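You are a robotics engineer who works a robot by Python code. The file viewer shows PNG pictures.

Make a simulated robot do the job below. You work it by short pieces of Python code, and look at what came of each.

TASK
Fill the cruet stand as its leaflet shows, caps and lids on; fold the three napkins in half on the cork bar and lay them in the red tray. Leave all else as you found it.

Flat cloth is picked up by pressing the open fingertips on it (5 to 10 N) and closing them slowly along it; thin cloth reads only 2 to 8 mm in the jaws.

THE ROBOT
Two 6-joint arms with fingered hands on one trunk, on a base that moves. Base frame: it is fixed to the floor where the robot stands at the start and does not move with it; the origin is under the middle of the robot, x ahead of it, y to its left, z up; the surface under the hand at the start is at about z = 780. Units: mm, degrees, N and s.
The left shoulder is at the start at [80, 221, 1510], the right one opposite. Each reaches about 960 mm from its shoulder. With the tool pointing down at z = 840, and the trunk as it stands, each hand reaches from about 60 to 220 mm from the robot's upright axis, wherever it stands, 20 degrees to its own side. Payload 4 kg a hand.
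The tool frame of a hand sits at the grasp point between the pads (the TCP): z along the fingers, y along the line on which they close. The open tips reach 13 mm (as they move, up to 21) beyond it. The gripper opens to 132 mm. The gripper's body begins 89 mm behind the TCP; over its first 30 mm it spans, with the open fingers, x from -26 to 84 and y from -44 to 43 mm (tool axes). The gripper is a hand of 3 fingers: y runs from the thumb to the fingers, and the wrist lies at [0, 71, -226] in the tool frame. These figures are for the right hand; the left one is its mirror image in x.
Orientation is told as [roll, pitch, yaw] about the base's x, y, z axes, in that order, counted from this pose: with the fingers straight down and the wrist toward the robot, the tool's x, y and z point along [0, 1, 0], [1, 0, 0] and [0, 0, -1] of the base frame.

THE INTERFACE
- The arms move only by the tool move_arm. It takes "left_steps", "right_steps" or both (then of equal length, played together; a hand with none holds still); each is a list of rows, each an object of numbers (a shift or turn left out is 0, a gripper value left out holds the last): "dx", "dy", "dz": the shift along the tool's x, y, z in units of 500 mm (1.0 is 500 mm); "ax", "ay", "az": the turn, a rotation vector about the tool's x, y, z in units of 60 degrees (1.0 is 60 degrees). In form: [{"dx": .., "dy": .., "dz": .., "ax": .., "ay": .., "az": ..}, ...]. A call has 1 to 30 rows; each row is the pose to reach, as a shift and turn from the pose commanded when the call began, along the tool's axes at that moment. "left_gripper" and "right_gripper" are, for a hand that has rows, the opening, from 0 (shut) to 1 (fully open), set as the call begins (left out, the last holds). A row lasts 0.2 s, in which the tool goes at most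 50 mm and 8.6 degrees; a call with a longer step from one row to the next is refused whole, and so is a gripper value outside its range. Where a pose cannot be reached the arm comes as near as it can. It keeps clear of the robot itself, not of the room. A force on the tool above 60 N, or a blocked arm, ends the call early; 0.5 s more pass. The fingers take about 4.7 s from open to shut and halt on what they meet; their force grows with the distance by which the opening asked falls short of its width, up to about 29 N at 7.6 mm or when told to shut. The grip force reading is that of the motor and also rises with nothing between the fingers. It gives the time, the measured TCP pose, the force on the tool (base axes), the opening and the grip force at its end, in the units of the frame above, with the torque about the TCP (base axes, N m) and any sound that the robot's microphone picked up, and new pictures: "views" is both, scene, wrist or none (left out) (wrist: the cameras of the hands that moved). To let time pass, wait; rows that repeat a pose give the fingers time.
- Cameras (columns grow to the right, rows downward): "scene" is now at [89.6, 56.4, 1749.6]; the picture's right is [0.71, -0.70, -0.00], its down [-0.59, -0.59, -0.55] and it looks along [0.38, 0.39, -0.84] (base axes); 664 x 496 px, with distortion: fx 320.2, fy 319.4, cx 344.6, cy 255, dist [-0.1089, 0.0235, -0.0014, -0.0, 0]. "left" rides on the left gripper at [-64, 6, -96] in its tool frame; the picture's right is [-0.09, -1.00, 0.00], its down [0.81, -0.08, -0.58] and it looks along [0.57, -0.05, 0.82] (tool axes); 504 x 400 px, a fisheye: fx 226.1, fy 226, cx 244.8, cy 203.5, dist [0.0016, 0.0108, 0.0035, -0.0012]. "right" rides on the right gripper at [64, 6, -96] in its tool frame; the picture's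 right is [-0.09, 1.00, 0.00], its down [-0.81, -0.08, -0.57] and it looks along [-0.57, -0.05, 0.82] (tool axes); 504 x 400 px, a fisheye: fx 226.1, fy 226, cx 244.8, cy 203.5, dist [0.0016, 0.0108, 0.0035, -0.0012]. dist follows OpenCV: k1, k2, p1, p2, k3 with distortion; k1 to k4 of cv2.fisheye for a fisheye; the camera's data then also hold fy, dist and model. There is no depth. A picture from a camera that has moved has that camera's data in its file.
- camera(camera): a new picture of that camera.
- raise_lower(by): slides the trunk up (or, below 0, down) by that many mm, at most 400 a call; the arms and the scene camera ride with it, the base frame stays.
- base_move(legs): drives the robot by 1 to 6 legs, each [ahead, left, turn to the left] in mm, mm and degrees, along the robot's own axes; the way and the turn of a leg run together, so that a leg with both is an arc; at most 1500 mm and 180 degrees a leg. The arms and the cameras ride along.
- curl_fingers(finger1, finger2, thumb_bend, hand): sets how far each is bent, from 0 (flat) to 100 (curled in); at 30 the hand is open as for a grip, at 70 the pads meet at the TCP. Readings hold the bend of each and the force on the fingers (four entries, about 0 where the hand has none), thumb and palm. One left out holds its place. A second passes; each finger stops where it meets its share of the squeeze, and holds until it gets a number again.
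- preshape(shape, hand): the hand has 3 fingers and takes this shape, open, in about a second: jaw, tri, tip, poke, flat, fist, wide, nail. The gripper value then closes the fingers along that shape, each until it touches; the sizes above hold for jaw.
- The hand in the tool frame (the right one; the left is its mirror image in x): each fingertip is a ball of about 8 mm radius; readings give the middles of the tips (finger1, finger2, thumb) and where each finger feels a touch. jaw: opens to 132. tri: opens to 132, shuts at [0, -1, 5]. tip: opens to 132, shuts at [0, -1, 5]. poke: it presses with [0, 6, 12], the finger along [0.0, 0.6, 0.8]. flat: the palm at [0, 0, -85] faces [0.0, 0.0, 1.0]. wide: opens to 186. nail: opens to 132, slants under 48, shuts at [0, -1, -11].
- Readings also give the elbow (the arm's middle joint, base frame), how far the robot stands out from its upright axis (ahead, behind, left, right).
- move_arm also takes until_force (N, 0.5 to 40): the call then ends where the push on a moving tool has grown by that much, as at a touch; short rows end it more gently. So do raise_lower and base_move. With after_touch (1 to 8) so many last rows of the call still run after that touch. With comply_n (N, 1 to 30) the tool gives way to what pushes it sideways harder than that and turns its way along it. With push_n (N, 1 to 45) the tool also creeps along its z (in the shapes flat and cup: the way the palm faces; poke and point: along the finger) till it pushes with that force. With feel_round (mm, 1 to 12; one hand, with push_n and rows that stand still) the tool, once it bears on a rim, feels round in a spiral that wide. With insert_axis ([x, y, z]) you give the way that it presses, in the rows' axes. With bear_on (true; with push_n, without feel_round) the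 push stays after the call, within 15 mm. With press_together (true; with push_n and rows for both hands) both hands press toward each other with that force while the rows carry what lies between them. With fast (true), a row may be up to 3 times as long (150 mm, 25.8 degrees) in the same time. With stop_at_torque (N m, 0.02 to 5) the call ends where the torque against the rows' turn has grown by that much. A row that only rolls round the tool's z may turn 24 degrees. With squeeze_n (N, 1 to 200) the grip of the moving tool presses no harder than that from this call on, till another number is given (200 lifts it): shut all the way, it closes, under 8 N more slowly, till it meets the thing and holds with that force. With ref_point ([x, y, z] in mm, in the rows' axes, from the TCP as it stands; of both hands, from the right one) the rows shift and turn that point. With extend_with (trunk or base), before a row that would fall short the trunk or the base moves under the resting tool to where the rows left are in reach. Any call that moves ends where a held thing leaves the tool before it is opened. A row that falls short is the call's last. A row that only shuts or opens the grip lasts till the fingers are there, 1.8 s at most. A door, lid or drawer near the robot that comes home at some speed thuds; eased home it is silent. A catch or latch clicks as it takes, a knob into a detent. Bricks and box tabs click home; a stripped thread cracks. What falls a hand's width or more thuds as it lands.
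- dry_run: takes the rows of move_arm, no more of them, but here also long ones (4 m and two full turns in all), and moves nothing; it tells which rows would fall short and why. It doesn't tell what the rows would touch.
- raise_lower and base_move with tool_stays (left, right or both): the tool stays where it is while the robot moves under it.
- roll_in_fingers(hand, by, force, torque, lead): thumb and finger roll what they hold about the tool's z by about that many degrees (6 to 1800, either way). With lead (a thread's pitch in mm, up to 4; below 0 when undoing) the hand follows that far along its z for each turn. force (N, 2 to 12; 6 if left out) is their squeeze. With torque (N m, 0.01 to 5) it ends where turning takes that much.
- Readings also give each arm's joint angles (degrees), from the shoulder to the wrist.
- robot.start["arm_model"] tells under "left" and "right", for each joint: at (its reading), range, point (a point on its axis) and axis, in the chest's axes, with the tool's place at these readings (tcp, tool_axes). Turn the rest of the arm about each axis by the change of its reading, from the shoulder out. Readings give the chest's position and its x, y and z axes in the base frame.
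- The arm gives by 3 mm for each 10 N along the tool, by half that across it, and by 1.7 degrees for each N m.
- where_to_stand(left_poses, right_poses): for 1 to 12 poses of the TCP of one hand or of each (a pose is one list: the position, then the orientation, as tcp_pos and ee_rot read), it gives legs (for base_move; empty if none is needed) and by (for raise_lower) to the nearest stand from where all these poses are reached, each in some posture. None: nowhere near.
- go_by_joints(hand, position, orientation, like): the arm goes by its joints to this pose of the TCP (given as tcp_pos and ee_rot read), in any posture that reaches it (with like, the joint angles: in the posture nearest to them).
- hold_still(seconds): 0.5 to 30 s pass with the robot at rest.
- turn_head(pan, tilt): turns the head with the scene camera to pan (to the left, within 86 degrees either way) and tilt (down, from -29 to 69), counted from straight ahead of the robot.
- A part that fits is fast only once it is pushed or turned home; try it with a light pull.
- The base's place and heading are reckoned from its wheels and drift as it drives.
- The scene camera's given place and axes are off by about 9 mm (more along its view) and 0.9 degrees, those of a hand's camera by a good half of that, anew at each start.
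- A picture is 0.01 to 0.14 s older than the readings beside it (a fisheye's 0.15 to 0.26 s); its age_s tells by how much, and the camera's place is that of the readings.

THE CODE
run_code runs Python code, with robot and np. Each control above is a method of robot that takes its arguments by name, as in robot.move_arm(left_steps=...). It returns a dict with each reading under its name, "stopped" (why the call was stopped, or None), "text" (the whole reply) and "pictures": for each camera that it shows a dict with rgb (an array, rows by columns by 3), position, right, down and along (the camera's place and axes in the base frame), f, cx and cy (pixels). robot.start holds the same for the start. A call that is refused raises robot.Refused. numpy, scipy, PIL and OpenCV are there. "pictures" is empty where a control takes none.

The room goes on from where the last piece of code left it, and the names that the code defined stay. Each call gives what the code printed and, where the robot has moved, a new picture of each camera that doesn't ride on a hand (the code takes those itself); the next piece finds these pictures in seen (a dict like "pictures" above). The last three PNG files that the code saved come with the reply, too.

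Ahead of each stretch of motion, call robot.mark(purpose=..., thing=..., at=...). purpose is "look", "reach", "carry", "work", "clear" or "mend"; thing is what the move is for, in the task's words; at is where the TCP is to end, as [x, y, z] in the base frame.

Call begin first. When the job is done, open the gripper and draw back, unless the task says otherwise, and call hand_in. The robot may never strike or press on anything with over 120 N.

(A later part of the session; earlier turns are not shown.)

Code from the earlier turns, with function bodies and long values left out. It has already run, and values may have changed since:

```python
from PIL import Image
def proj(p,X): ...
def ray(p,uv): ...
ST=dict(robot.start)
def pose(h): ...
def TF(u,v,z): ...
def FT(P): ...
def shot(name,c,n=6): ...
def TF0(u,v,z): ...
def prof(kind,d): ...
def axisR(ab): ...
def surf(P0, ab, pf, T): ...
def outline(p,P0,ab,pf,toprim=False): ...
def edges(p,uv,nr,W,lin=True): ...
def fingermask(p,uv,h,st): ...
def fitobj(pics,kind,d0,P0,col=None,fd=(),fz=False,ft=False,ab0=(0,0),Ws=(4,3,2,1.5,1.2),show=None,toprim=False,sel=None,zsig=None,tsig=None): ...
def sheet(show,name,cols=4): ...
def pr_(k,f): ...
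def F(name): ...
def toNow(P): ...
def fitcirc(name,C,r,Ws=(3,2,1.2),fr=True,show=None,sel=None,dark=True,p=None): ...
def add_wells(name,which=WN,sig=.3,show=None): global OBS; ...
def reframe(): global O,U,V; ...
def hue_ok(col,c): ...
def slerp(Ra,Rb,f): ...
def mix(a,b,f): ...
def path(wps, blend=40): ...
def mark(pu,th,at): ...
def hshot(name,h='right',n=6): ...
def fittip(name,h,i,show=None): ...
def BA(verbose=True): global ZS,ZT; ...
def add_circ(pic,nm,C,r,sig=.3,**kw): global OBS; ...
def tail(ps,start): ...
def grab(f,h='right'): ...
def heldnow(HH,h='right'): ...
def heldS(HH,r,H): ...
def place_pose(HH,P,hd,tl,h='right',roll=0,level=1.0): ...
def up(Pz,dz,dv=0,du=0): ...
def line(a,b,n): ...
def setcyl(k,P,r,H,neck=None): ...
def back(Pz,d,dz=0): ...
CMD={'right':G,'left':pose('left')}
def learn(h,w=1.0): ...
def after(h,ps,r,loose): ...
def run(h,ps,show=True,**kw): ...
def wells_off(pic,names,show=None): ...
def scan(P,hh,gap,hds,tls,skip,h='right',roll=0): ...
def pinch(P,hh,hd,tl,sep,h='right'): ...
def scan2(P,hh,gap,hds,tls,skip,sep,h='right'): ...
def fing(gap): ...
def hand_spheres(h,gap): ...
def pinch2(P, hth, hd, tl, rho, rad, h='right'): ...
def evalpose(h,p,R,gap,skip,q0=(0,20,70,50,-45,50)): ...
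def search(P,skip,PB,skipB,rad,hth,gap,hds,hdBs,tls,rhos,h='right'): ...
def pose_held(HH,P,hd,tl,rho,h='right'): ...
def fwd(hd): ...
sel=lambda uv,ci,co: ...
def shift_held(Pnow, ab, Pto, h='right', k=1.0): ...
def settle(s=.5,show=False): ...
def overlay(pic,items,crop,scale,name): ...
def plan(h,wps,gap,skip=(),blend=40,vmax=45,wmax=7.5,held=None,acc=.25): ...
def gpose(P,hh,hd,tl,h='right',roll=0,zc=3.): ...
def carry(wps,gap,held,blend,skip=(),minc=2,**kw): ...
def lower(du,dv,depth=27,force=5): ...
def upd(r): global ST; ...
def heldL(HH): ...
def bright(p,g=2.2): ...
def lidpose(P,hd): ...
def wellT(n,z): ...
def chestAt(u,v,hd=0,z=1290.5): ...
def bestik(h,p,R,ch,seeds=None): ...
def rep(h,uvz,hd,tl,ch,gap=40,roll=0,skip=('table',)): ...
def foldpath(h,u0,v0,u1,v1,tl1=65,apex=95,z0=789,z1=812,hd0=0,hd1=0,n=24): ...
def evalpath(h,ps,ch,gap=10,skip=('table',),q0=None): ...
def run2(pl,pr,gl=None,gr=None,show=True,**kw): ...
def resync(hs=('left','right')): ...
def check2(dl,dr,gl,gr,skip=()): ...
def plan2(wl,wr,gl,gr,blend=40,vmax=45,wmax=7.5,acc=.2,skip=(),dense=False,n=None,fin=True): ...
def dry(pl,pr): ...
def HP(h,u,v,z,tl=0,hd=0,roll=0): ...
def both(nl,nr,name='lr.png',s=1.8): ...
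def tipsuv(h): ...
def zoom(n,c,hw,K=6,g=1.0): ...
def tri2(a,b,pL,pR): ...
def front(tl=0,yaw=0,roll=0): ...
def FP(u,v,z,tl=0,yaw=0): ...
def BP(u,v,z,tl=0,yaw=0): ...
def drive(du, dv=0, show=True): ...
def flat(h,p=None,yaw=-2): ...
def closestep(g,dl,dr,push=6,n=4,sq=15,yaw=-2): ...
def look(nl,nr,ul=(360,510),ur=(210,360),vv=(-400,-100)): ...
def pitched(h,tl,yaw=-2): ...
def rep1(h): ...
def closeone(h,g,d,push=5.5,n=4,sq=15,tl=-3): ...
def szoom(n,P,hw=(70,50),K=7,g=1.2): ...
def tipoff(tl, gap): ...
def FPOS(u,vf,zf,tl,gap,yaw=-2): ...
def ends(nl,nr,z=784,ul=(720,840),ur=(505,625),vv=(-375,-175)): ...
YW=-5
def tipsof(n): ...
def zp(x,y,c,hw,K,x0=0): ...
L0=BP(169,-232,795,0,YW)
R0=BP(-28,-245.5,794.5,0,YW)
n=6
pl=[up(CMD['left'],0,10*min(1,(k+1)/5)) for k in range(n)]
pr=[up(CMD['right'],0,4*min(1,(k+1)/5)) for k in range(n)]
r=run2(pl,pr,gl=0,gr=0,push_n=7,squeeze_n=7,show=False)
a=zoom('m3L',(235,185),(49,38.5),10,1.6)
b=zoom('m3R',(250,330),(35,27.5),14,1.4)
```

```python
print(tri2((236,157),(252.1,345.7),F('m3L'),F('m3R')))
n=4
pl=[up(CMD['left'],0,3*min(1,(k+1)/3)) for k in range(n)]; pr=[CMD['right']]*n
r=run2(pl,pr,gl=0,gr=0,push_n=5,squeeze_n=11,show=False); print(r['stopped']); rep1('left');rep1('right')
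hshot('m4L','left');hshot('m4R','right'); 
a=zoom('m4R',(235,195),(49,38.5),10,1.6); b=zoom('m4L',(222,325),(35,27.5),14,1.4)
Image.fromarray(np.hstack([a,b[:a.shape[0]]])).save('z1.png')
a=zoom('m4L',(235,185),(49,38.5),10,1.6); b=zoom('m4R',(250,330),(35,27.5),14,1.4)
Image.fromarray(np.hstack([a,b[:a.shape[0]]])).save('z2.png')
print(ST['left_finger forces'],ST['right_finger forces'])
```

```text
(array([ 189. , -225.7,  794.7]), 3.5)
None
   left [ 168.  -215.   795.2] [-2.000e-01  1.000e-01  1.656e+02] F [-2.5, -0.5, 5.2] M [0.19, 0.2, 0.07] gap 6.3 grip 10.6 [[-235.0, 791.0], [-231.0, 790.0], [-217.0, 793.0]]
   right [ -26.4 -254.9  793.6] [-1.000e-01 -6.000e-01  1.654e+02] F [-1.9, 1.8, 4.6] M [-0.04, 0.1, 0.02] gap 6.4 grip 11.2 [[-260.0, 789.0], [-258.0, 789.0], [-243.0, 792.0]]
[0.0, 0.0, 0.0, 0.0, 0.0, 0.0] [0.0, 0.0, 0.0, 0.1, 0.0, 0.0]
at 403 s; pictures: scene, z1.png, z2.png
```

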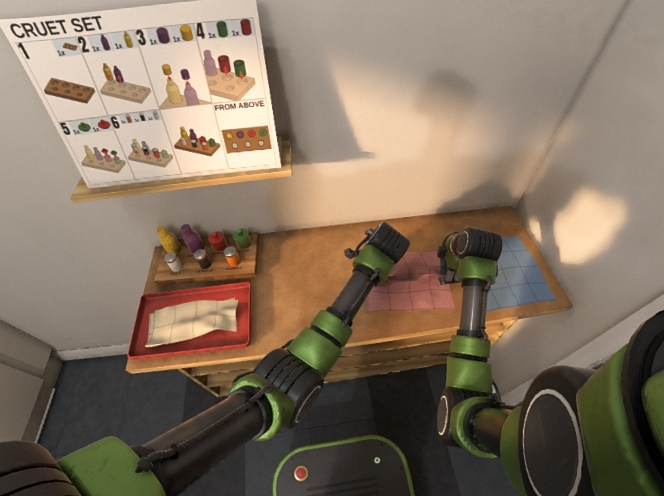

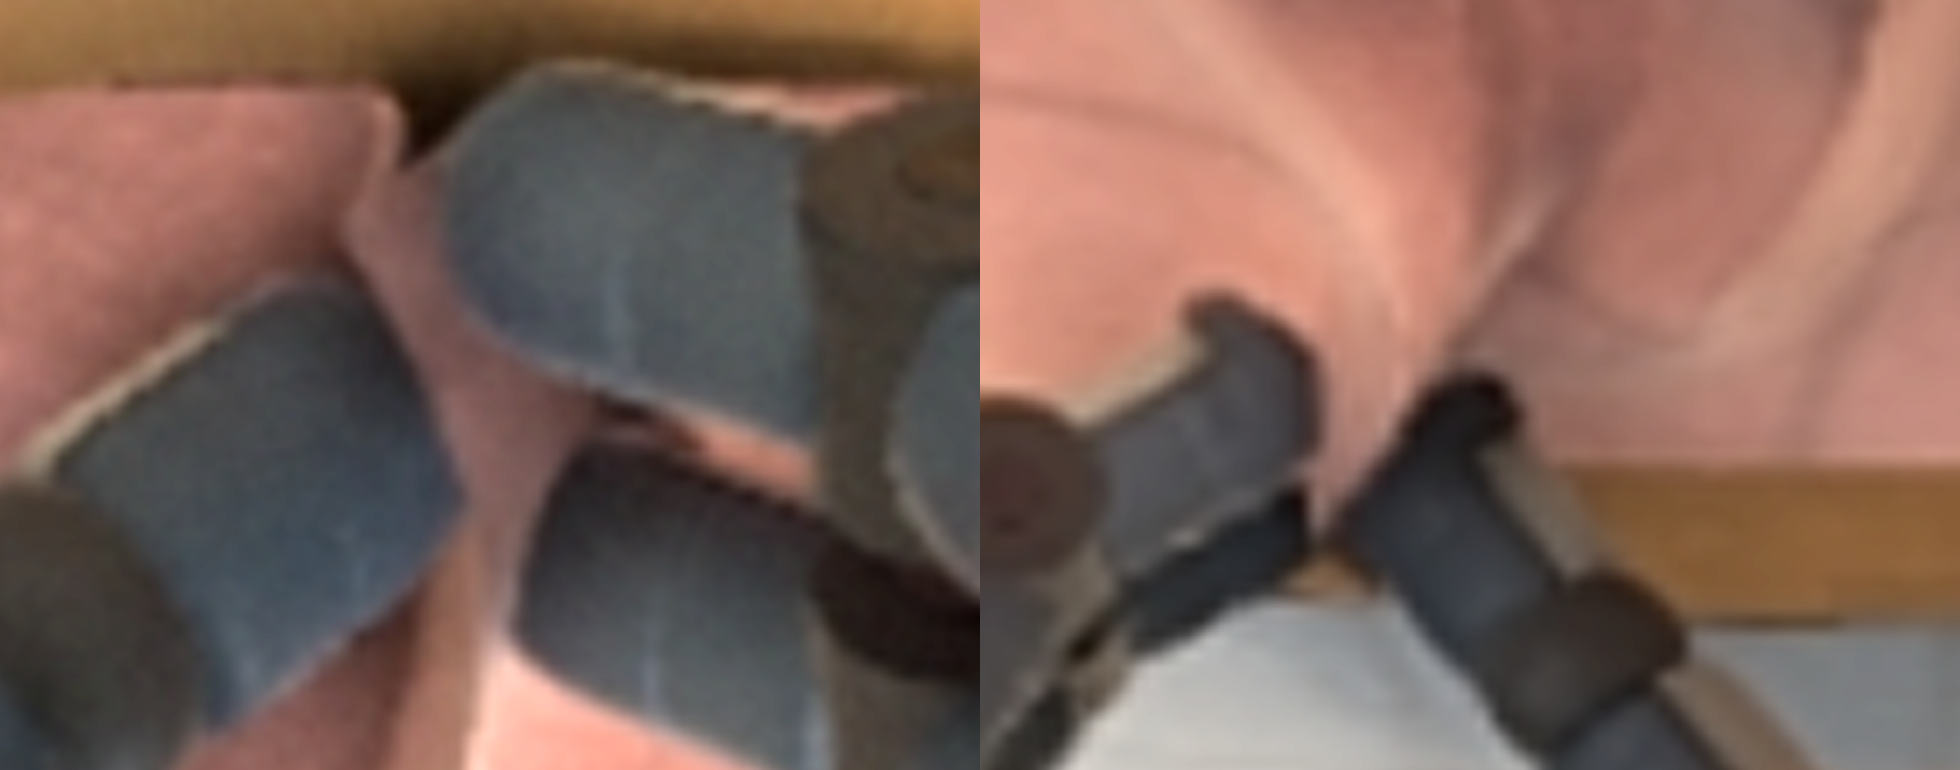

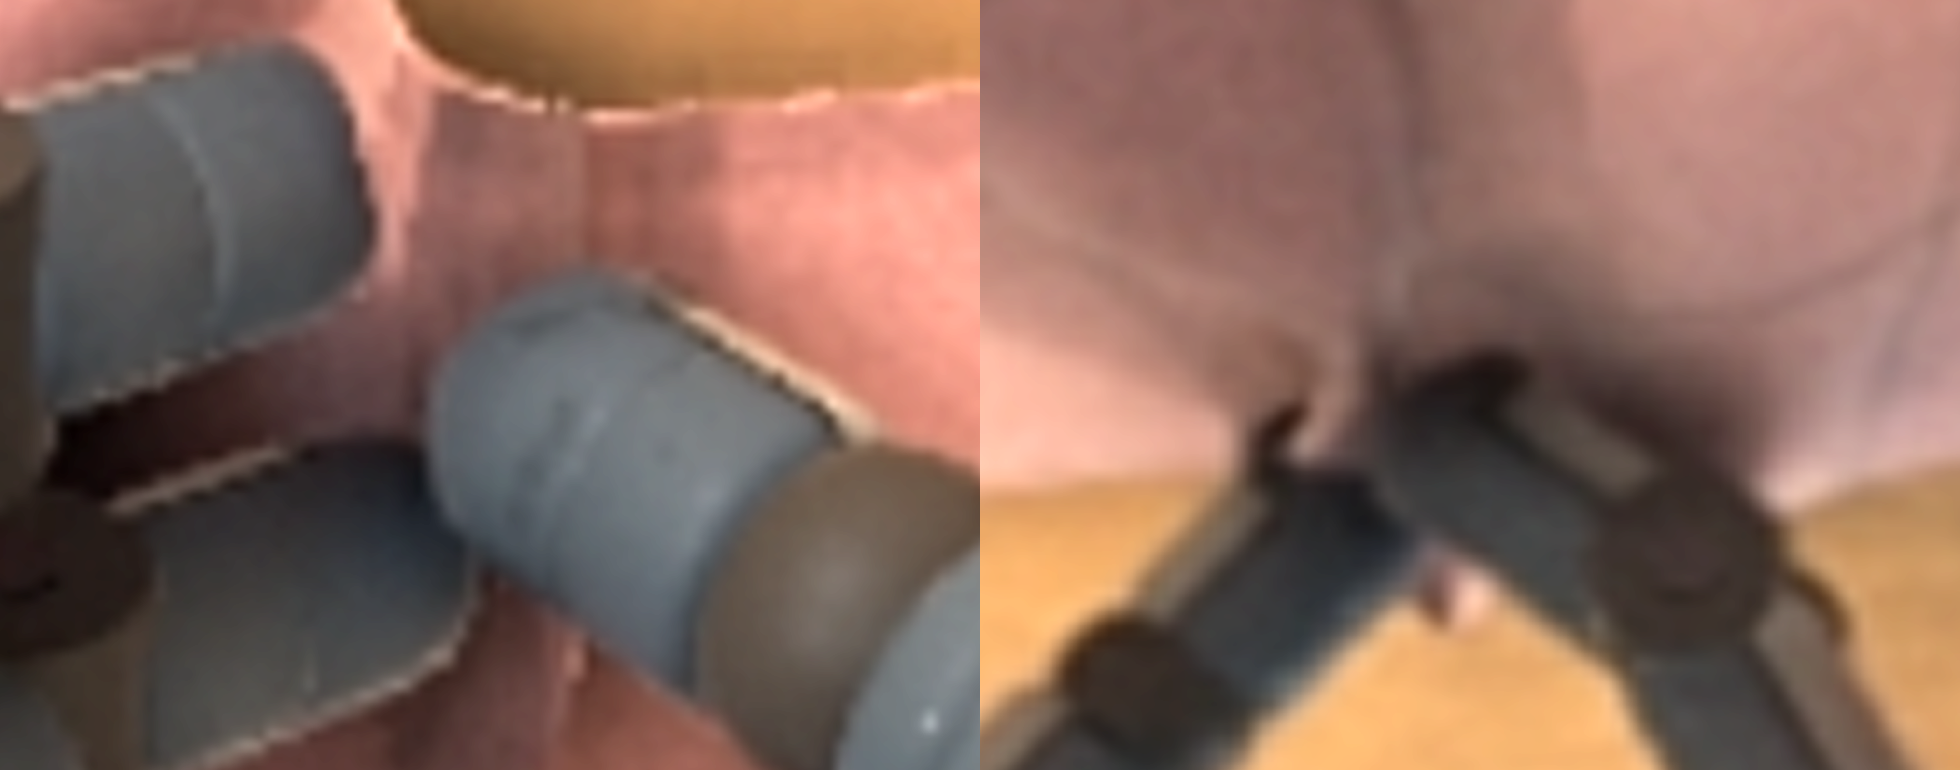

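```python
mark('work','pink napkin',TF(168,-220,822))
resync()
pl=[BP(168,v,z,0,YW) for v,z in((-215,799),(-216,806),(-217,814),(-218,822))]
pr=[BP(-26.4,v,z,0,YW) for v,z in((-255,798),(-254,805),(-252,813),(-250,821))]
r=run2(pl,pr,show=False); print(r['stopped']); rep1('left');rep1('right')
hshot('m5L','left');hshot('m5R','right'); both('m5L','m5R'); look('m5L','m5R',(70,220),(-80,70))
```

```text
None
   left [ 168.7 -216.6  818.5] [ -0.2   0.2 165. ] F [0.4, -1.7, -0.4] M [0.11, 0.06, 0.02] gap 4.1 grip 11.2 [[-230.0, 815.0], [-233.0, 814.0], [-219.0, 818.0]]
   right [ -26.  -248.9  818.9] [-1.000e-01 -2.000e-01  1.655e+02] F [-0.4, 0.6, 0.0] M [0.08, -0.09, -0.01] gap 4.3 grip 10.7 [[-253.0, 814.0], [-250.0, 815.0], [-238.0, 817.0]]
at 406 s; pictures: scene, lr.png, o1.png
```

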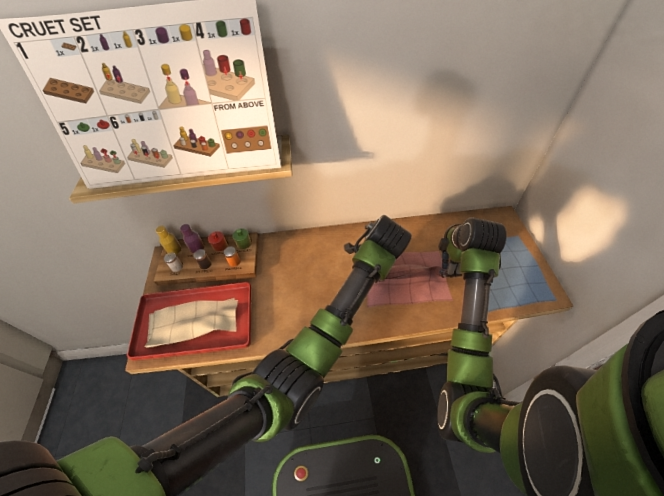

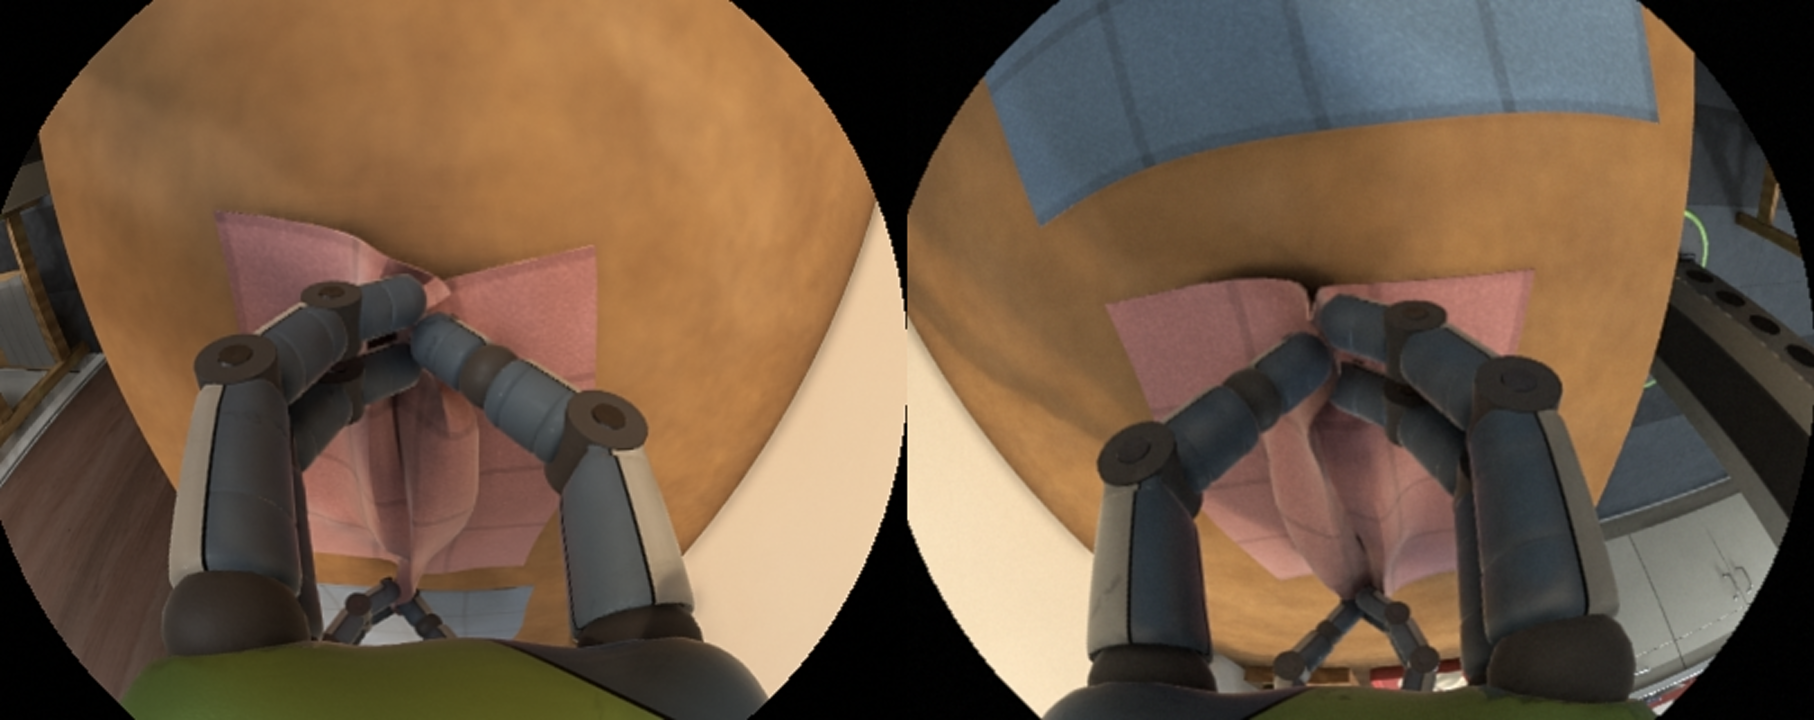

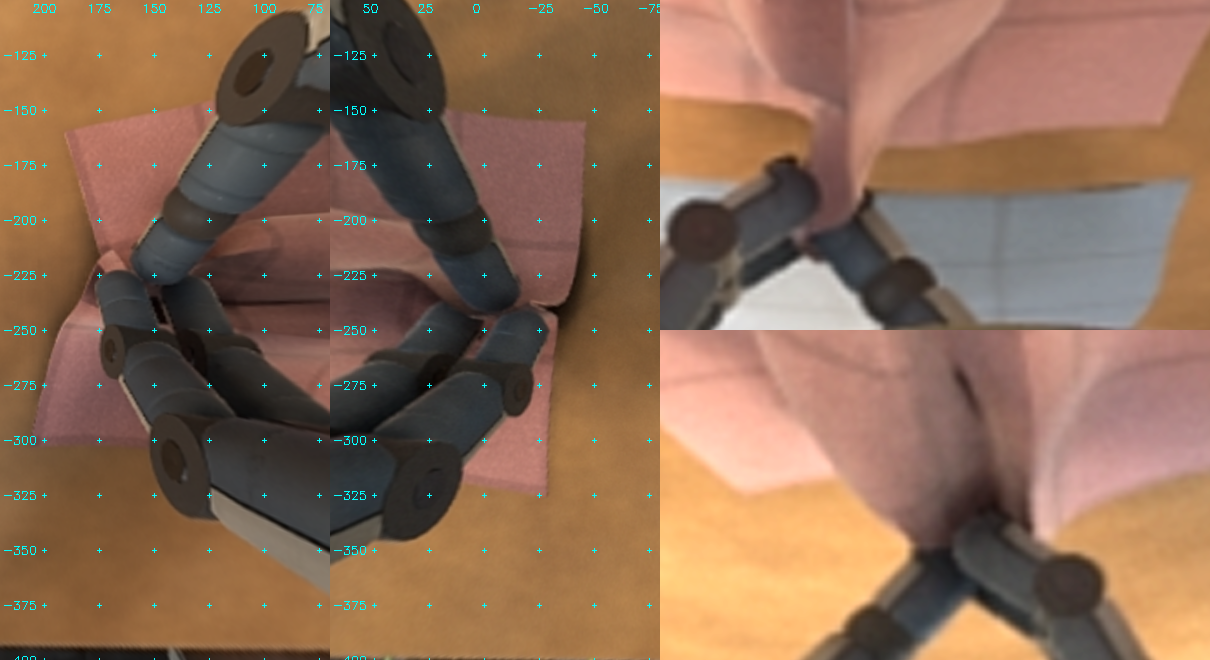

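```python
mark('work','pink napkin',TF(168,-218,890))
pl,pr=plan2([BP(168,-218,890,0,-2)],[BP(-28,-222,888,0,-2)],4,4,vmax=16,acc=.3)
r=run2(pl,pr,show=False); print(r['stopped']); rep1('left');rep1('right')
hshot('m6L','left');hshot('m6R','right'); both('m6L','m6R'); shot('m6S','scene',4)
```

```text
left 10 rows; ik err 0.0 clear [('table', 28), ('shelf', 150), ('wall', 164), ('leaf', 178)] q end [-43.0, 36.0, 78.0, -25.0, -83.0, -143.0] min|j6| 73.0 margin 29 max dq 1.2
right 10 rows; ik err 0.0 clear [('table', 28), ('wall', 168), ('side', 257), ('shelf', 349)] q end [19.0, 17.0, 109.0, 11.0, -88.0, 166.0] min|j6| 78.0 margin 6 max dq 1.1
 arm gap 81.1
 rows 8
None
   left [ 169.  -217.4  887.9] [-1.00e-01  3.00e-01  1.68e+02] F [0.8, -3.1, -1.2] M [0.22, 0.08, 0.03] gap 4.1 grip 11.1 [[-231.0, 884.0], [-233.0, 883.0], [-220.0, 888.0]]
   right [ -28.1 -221.5  886.7] [1.000e-01 1.000e-01 1.682e+02] F [0.4, 1.2, 0.1] M [0.07, 0.04, 0.02] gap 4.3 grip 10.6 [[-225.0, 882.0], [-224.0, 883.0], [-210.0, 885.0]]
at 410 s; pictures: scene, lr.png
```

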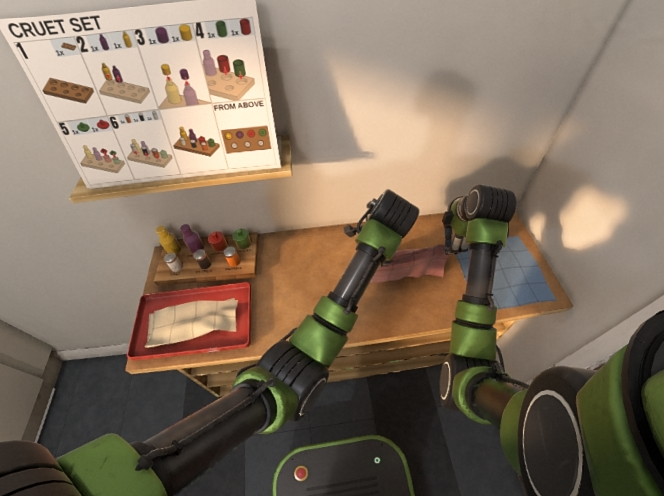

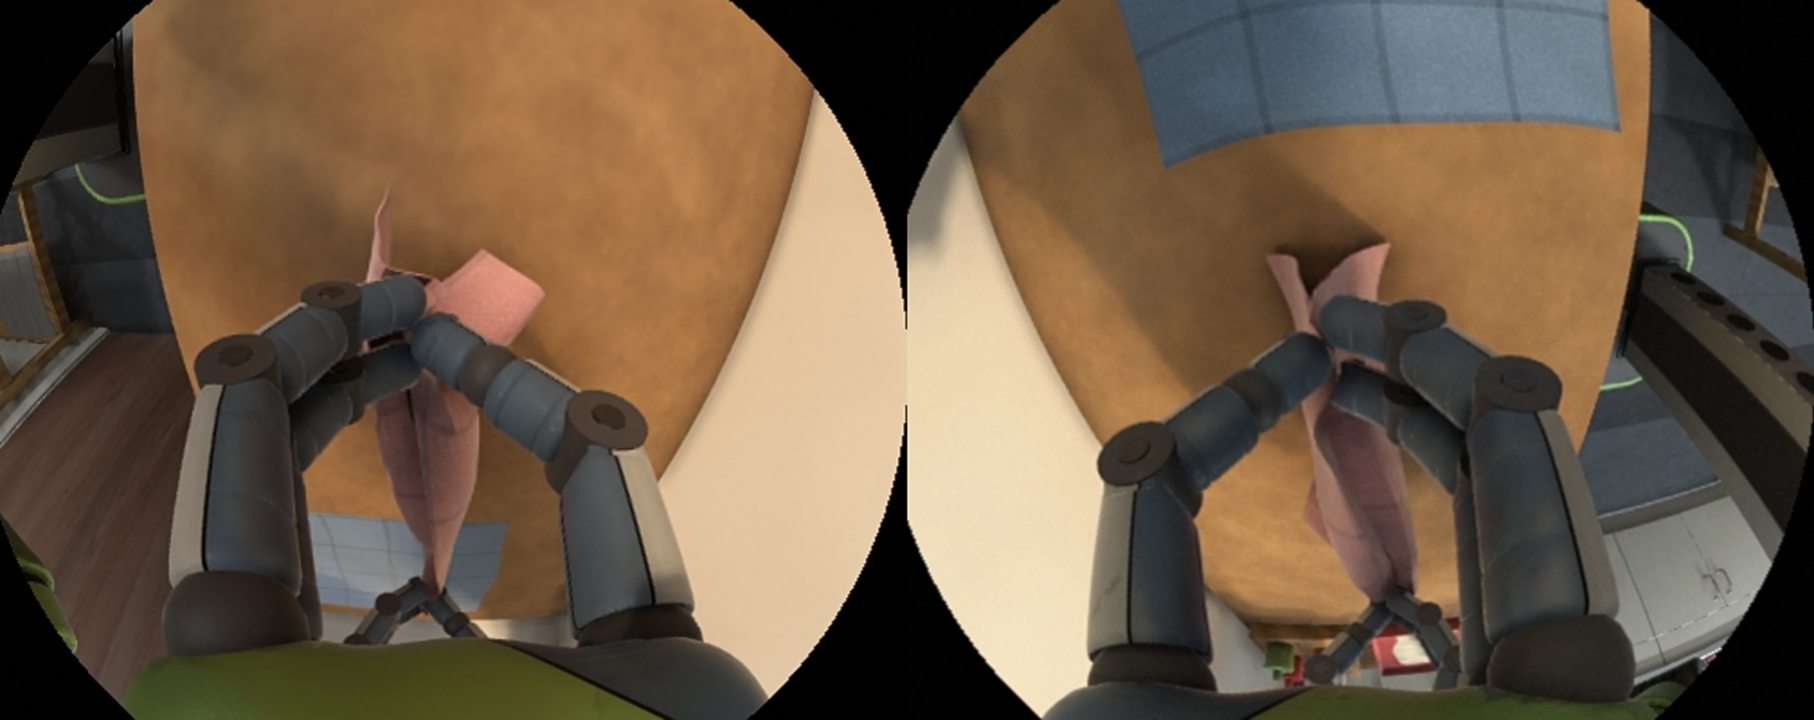

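```python
a=zoom('m6L',(250,170),(70,75),7,1.6); b=zoom('m6R',(252,295),(46.7,50),10.5,1.5)
Image.fromarray(np.hstack([a,b[:a.shape[0]]])).save('z1.png')
Image.fromarray(szoom('m6S',TF(70,-220,840),(60,40),11,1.5)).save('z2.png')
```

```text
at 410 s; pictures: z1.png, z2.png
```

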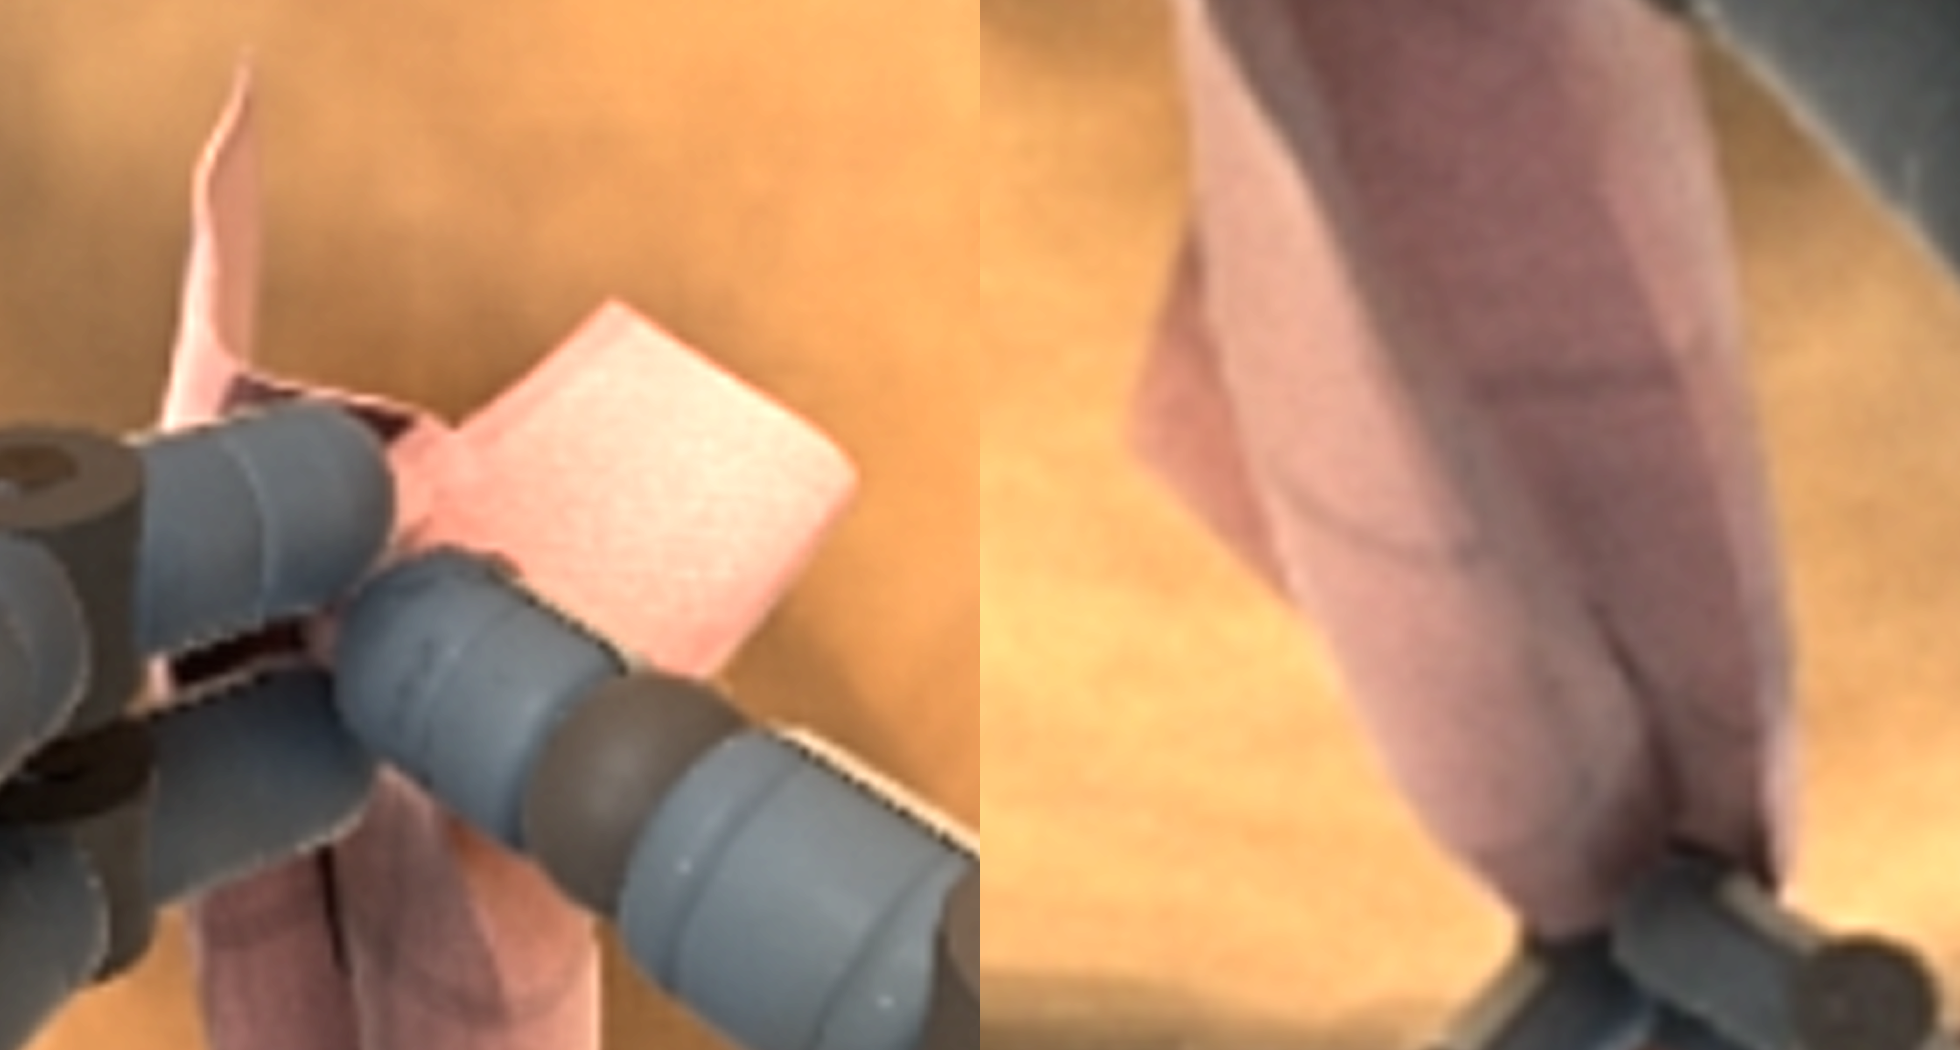

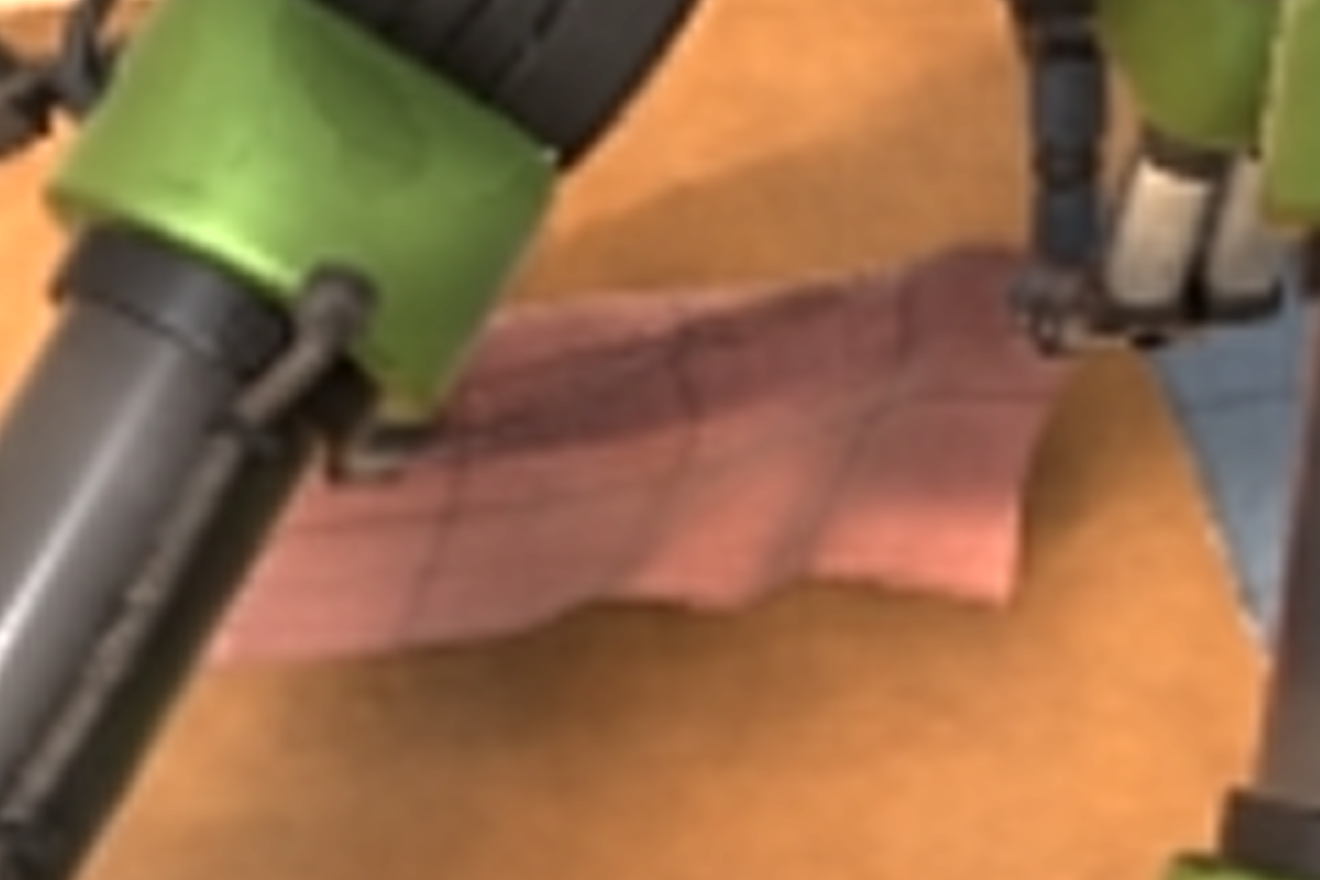

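```python
FL,FR,FS=F('m6L'),F('m6R'),F('m6S')
print('far-left fold pt',tri2((302.9,162.1),(219.6,286),FL,FR)); print('far-left corner?',tri2((267,137.9),(219.6,286),FL,FR))
def onz(p,px,z):
    d=ray(p,np.array([px],float))[0]; t=(z-p['position'][2])/d[2]; return FT(p['position']+t*d)
for nm,px in(('near-left corner',(215,102.1)),('far-left corner',(267,137.9)),('near lip',(213,148.6)),('pinch edge',(244.3,156.4))):
    print(nm,[onz(FL,px,z).round().tolist() for z in(781,795,810,825,850,870)])
for nm,px in(('far-right corner',((1267-907)/1.8,255/1.8)),('near-right corner',((1390-907)/1.8,242/1.8))):
    print(nm,[onz(FR,px,z).round().tolist() for z in(781,790,800)])
print(FT(FL['position']),FT(FR['position']))
print(tipsuv('left'),tipsuv('right'))
Image.fromarray(zoom('m6R',(235,170),(70,55),8,1.6)).save('z1.png')
```

```text
far-left fold pt (array([ 156.4, -166.8,  812.3]), 1.5)
far-left corner? (array([ 169. , -181.5,  801.8]), 16.4)
near-left corner [[198.0, -246.0, 781.0], [200.0, -244.0, 795.0], [203.0, -243.0, 810.0], [206.0, -241.0, 825.0], [210.0, -238.0, 850.0], [213.0, -236.0, 870.0]]
far-left corner [[165.0, -195.0, 781.0], [170.0, -197.0, 795.0], [175.0, -199.0, 810.0], [180.0, -201.0, 825.0], [188.0, -204.0, 850.0], [194.0, -207.0, 870.0]]
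near lip [[151.0, -247.0, 781.0], [157.0, -246.0, 795.0], [163.0, -244.0, 810.0], [169.0, -242.0, 825.0], [178.0, -239.0, 850.0], [186.0, -237.0, 870.0]]
pinch edge [[144.0, -216.0, 781.0], [150.0, -216.0, 795.0], [157.0, -217.0, 810.0], [163.0, -217.0, 825.0], [174.0, -218.0, 850.0], [182.0, -219.0, 870.0]]
far-right corner [[-28.0, -183.0, 781.0], [-31.0, -186.0, 790.0], [-35.0, -188.0, 800.0]]
near-right corner [[-27.0, -248.0, 781.0], [-30.0, -247.0, 790.0], [-33.0, -247.0, 800.0]]
[ 233.8 -222.8  990.2] [ -93.8 -232.4  983.8]
[[ 181.9 -231.   884.1]
 [ 157.6 -233.1  883.2]
 [ 169.1 -220.2  887.6]] [[ -39.7 -224.9  882.3]
 [ -15.7 -223.7  883.1]
 [ -28.1 -210.1  885. ]]
at 410 s; pictures: z1.png
```

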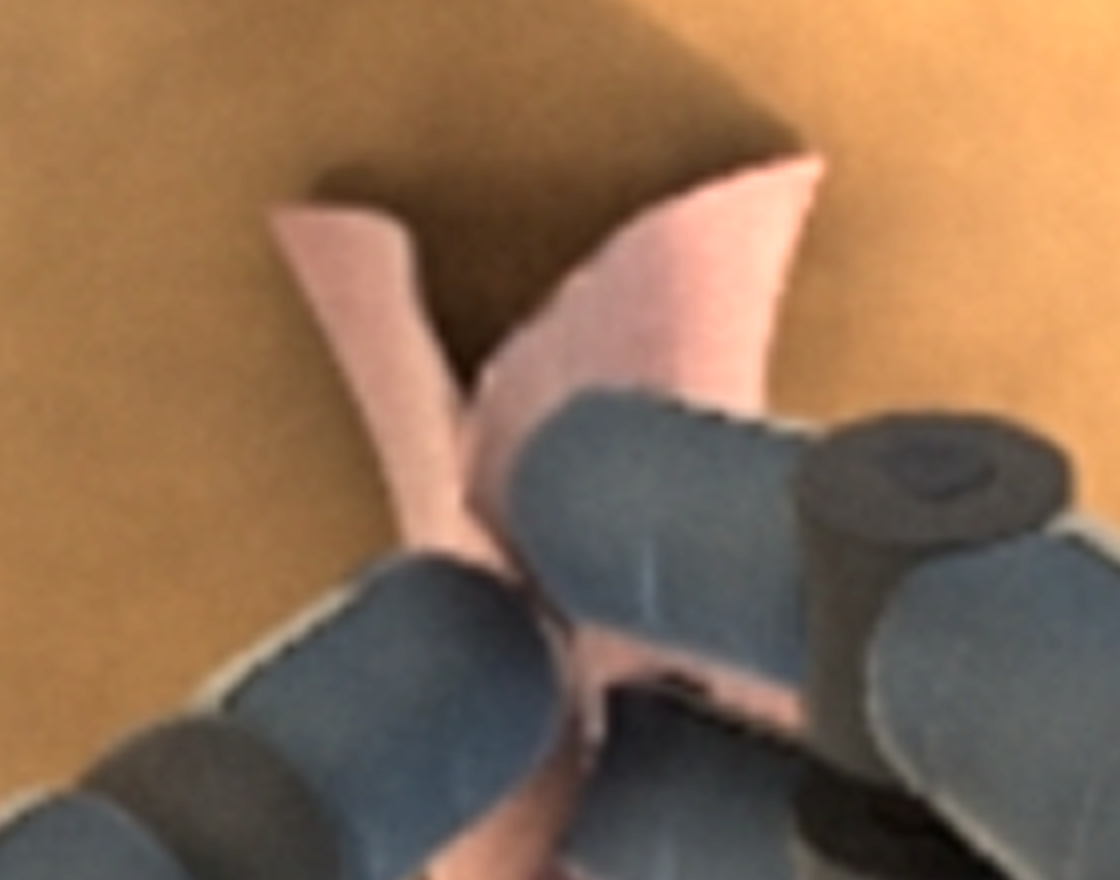

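```python
mark('work','pink napkin',TF(166,-296,808))
Lw=[(169,-205,899,0),(169,-197,901,0),(169,-198,895,0),(169,-208,882,3),(168,-222,870,6),(168,-232,858,10),(167,-242,846,14),(167,-254,834,18),(166,-268,823,22),(166,-282,814,26),(166,-292,809,29),(166,-296,808,30),(166,-296,808,30)]
Rw=[(-28,-208,899,0),(-28,-199,901,0),(-28,-200,895,0),(-28,-211,882,3),(-28,-226,870,6),(-28,-241,858,10),(-28,-257,846,14),(-27,-274,834,18),(-27,-293,823,22),(-27,-311,814,26),(-27,-323,808,29),(-27,-328,807,30),(-27,-328,807,30)]
pl=[BP(u,v,z,t,-2) for u,v,z,t in Lw]; pr=[BP(u,v,z,t,-2) for u,v,z,t in Rw]
check2(pl,pr,4,4,())
r=run2(pl,pr,show=False); print(r['stopped']); rep1('left');rep1('right')
hshot('m7L','left');hshot('m7R','right'); both('m7L','m7R'); shot('m7S','scene',4); look('m7L','m7R',(70,220),(-80,70))
```

```text
left 21 rows; ik err 0.0 clear [('table', 12), ('shelf', 135), ('wall', 144), ('leaf', 164)] q end [-58.0, 13.0, 90.0, -60.0, -64.0, -116.0] min|j6| 64.0 margin 28 max dq 2.9
right 21 rows; ik err 0.0 clear [('table', 11), ('wall', 146), ('side', 257), ('shelf', 341)] q end [34.0, -19.0, 123.0, 44.0, -46.0, 135.0] min|j6| 46.0 margin 5 max dq 4.3
 arm gap 82.5
None
   left [ 165.9 -295.2  807.3] [1.000e-01 3.000e+01 1.683e+02] F [1.4, -3.8, -0.5] M [0.34, 0.04, 0.28] gap 3.9 grip 10.9 [[-305.0, 797.0], [-306.0, 796.0], [-297.0, 805.0]]
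   right [ -27.  -328.   806.1] [  0.2  30.1 168.3] F [0.6, -0.4, 0.5] M [0.16, 0.07, 0.11] gap 3.8 grip 10.8 [[-329.0, 801.0], [-327.0, 801.0], [-317.0, 810.0]]
at 413 s; pictures: scene, lr.png, o1.png
```

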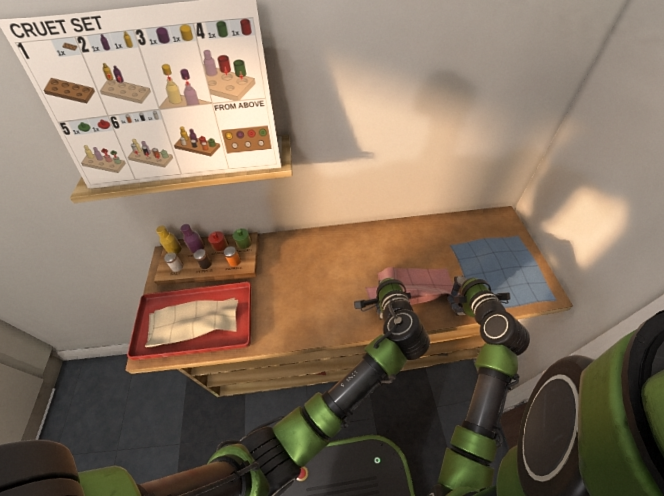

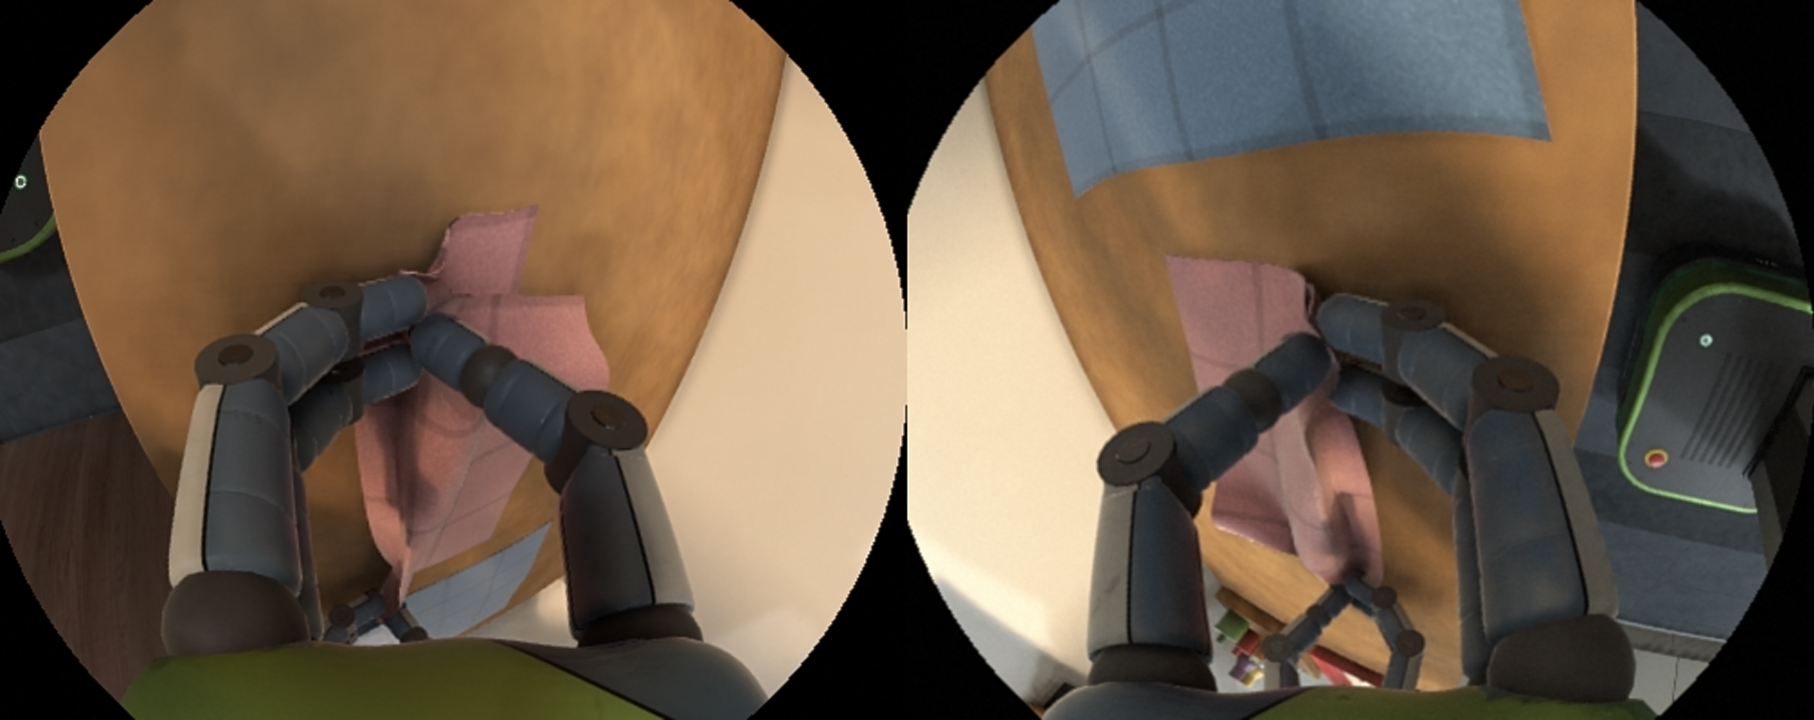

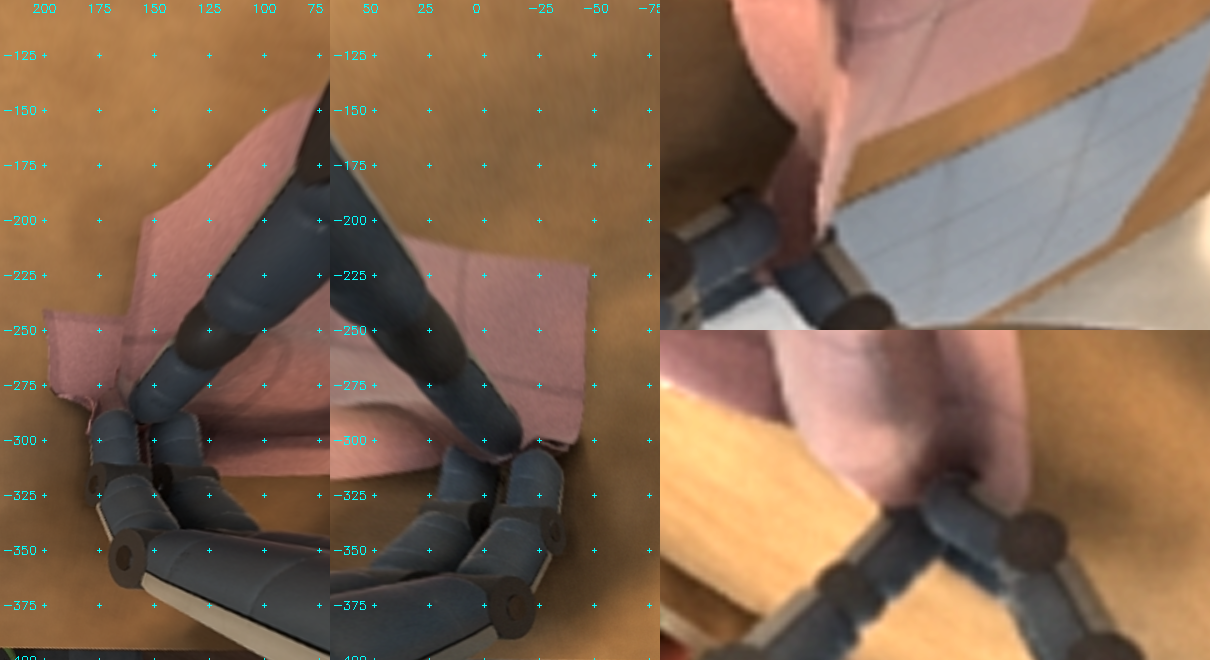

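```python
a=zoom('m7L',(270,175),(80,75),6,1.6); b=zoom('m7R',(215,285),(60,56.25),8,1.5)
Image.fromarray(np.hstack([a,b[:a.shape[0]]])).save('z1.png')
Image.fromarray(szoom('m7S',TF(70,-270,790),(60,40),11,1.5)).save('z2.png')
FL,FR,FS=F('m7L'),F('m7R'),F('m7S')
print(proj(FS,TF(70,-270,790)[None]))
```

```text
[[412.95671561 286.86619105]]
at 413 s; pictures: z1.png, z2.png
```

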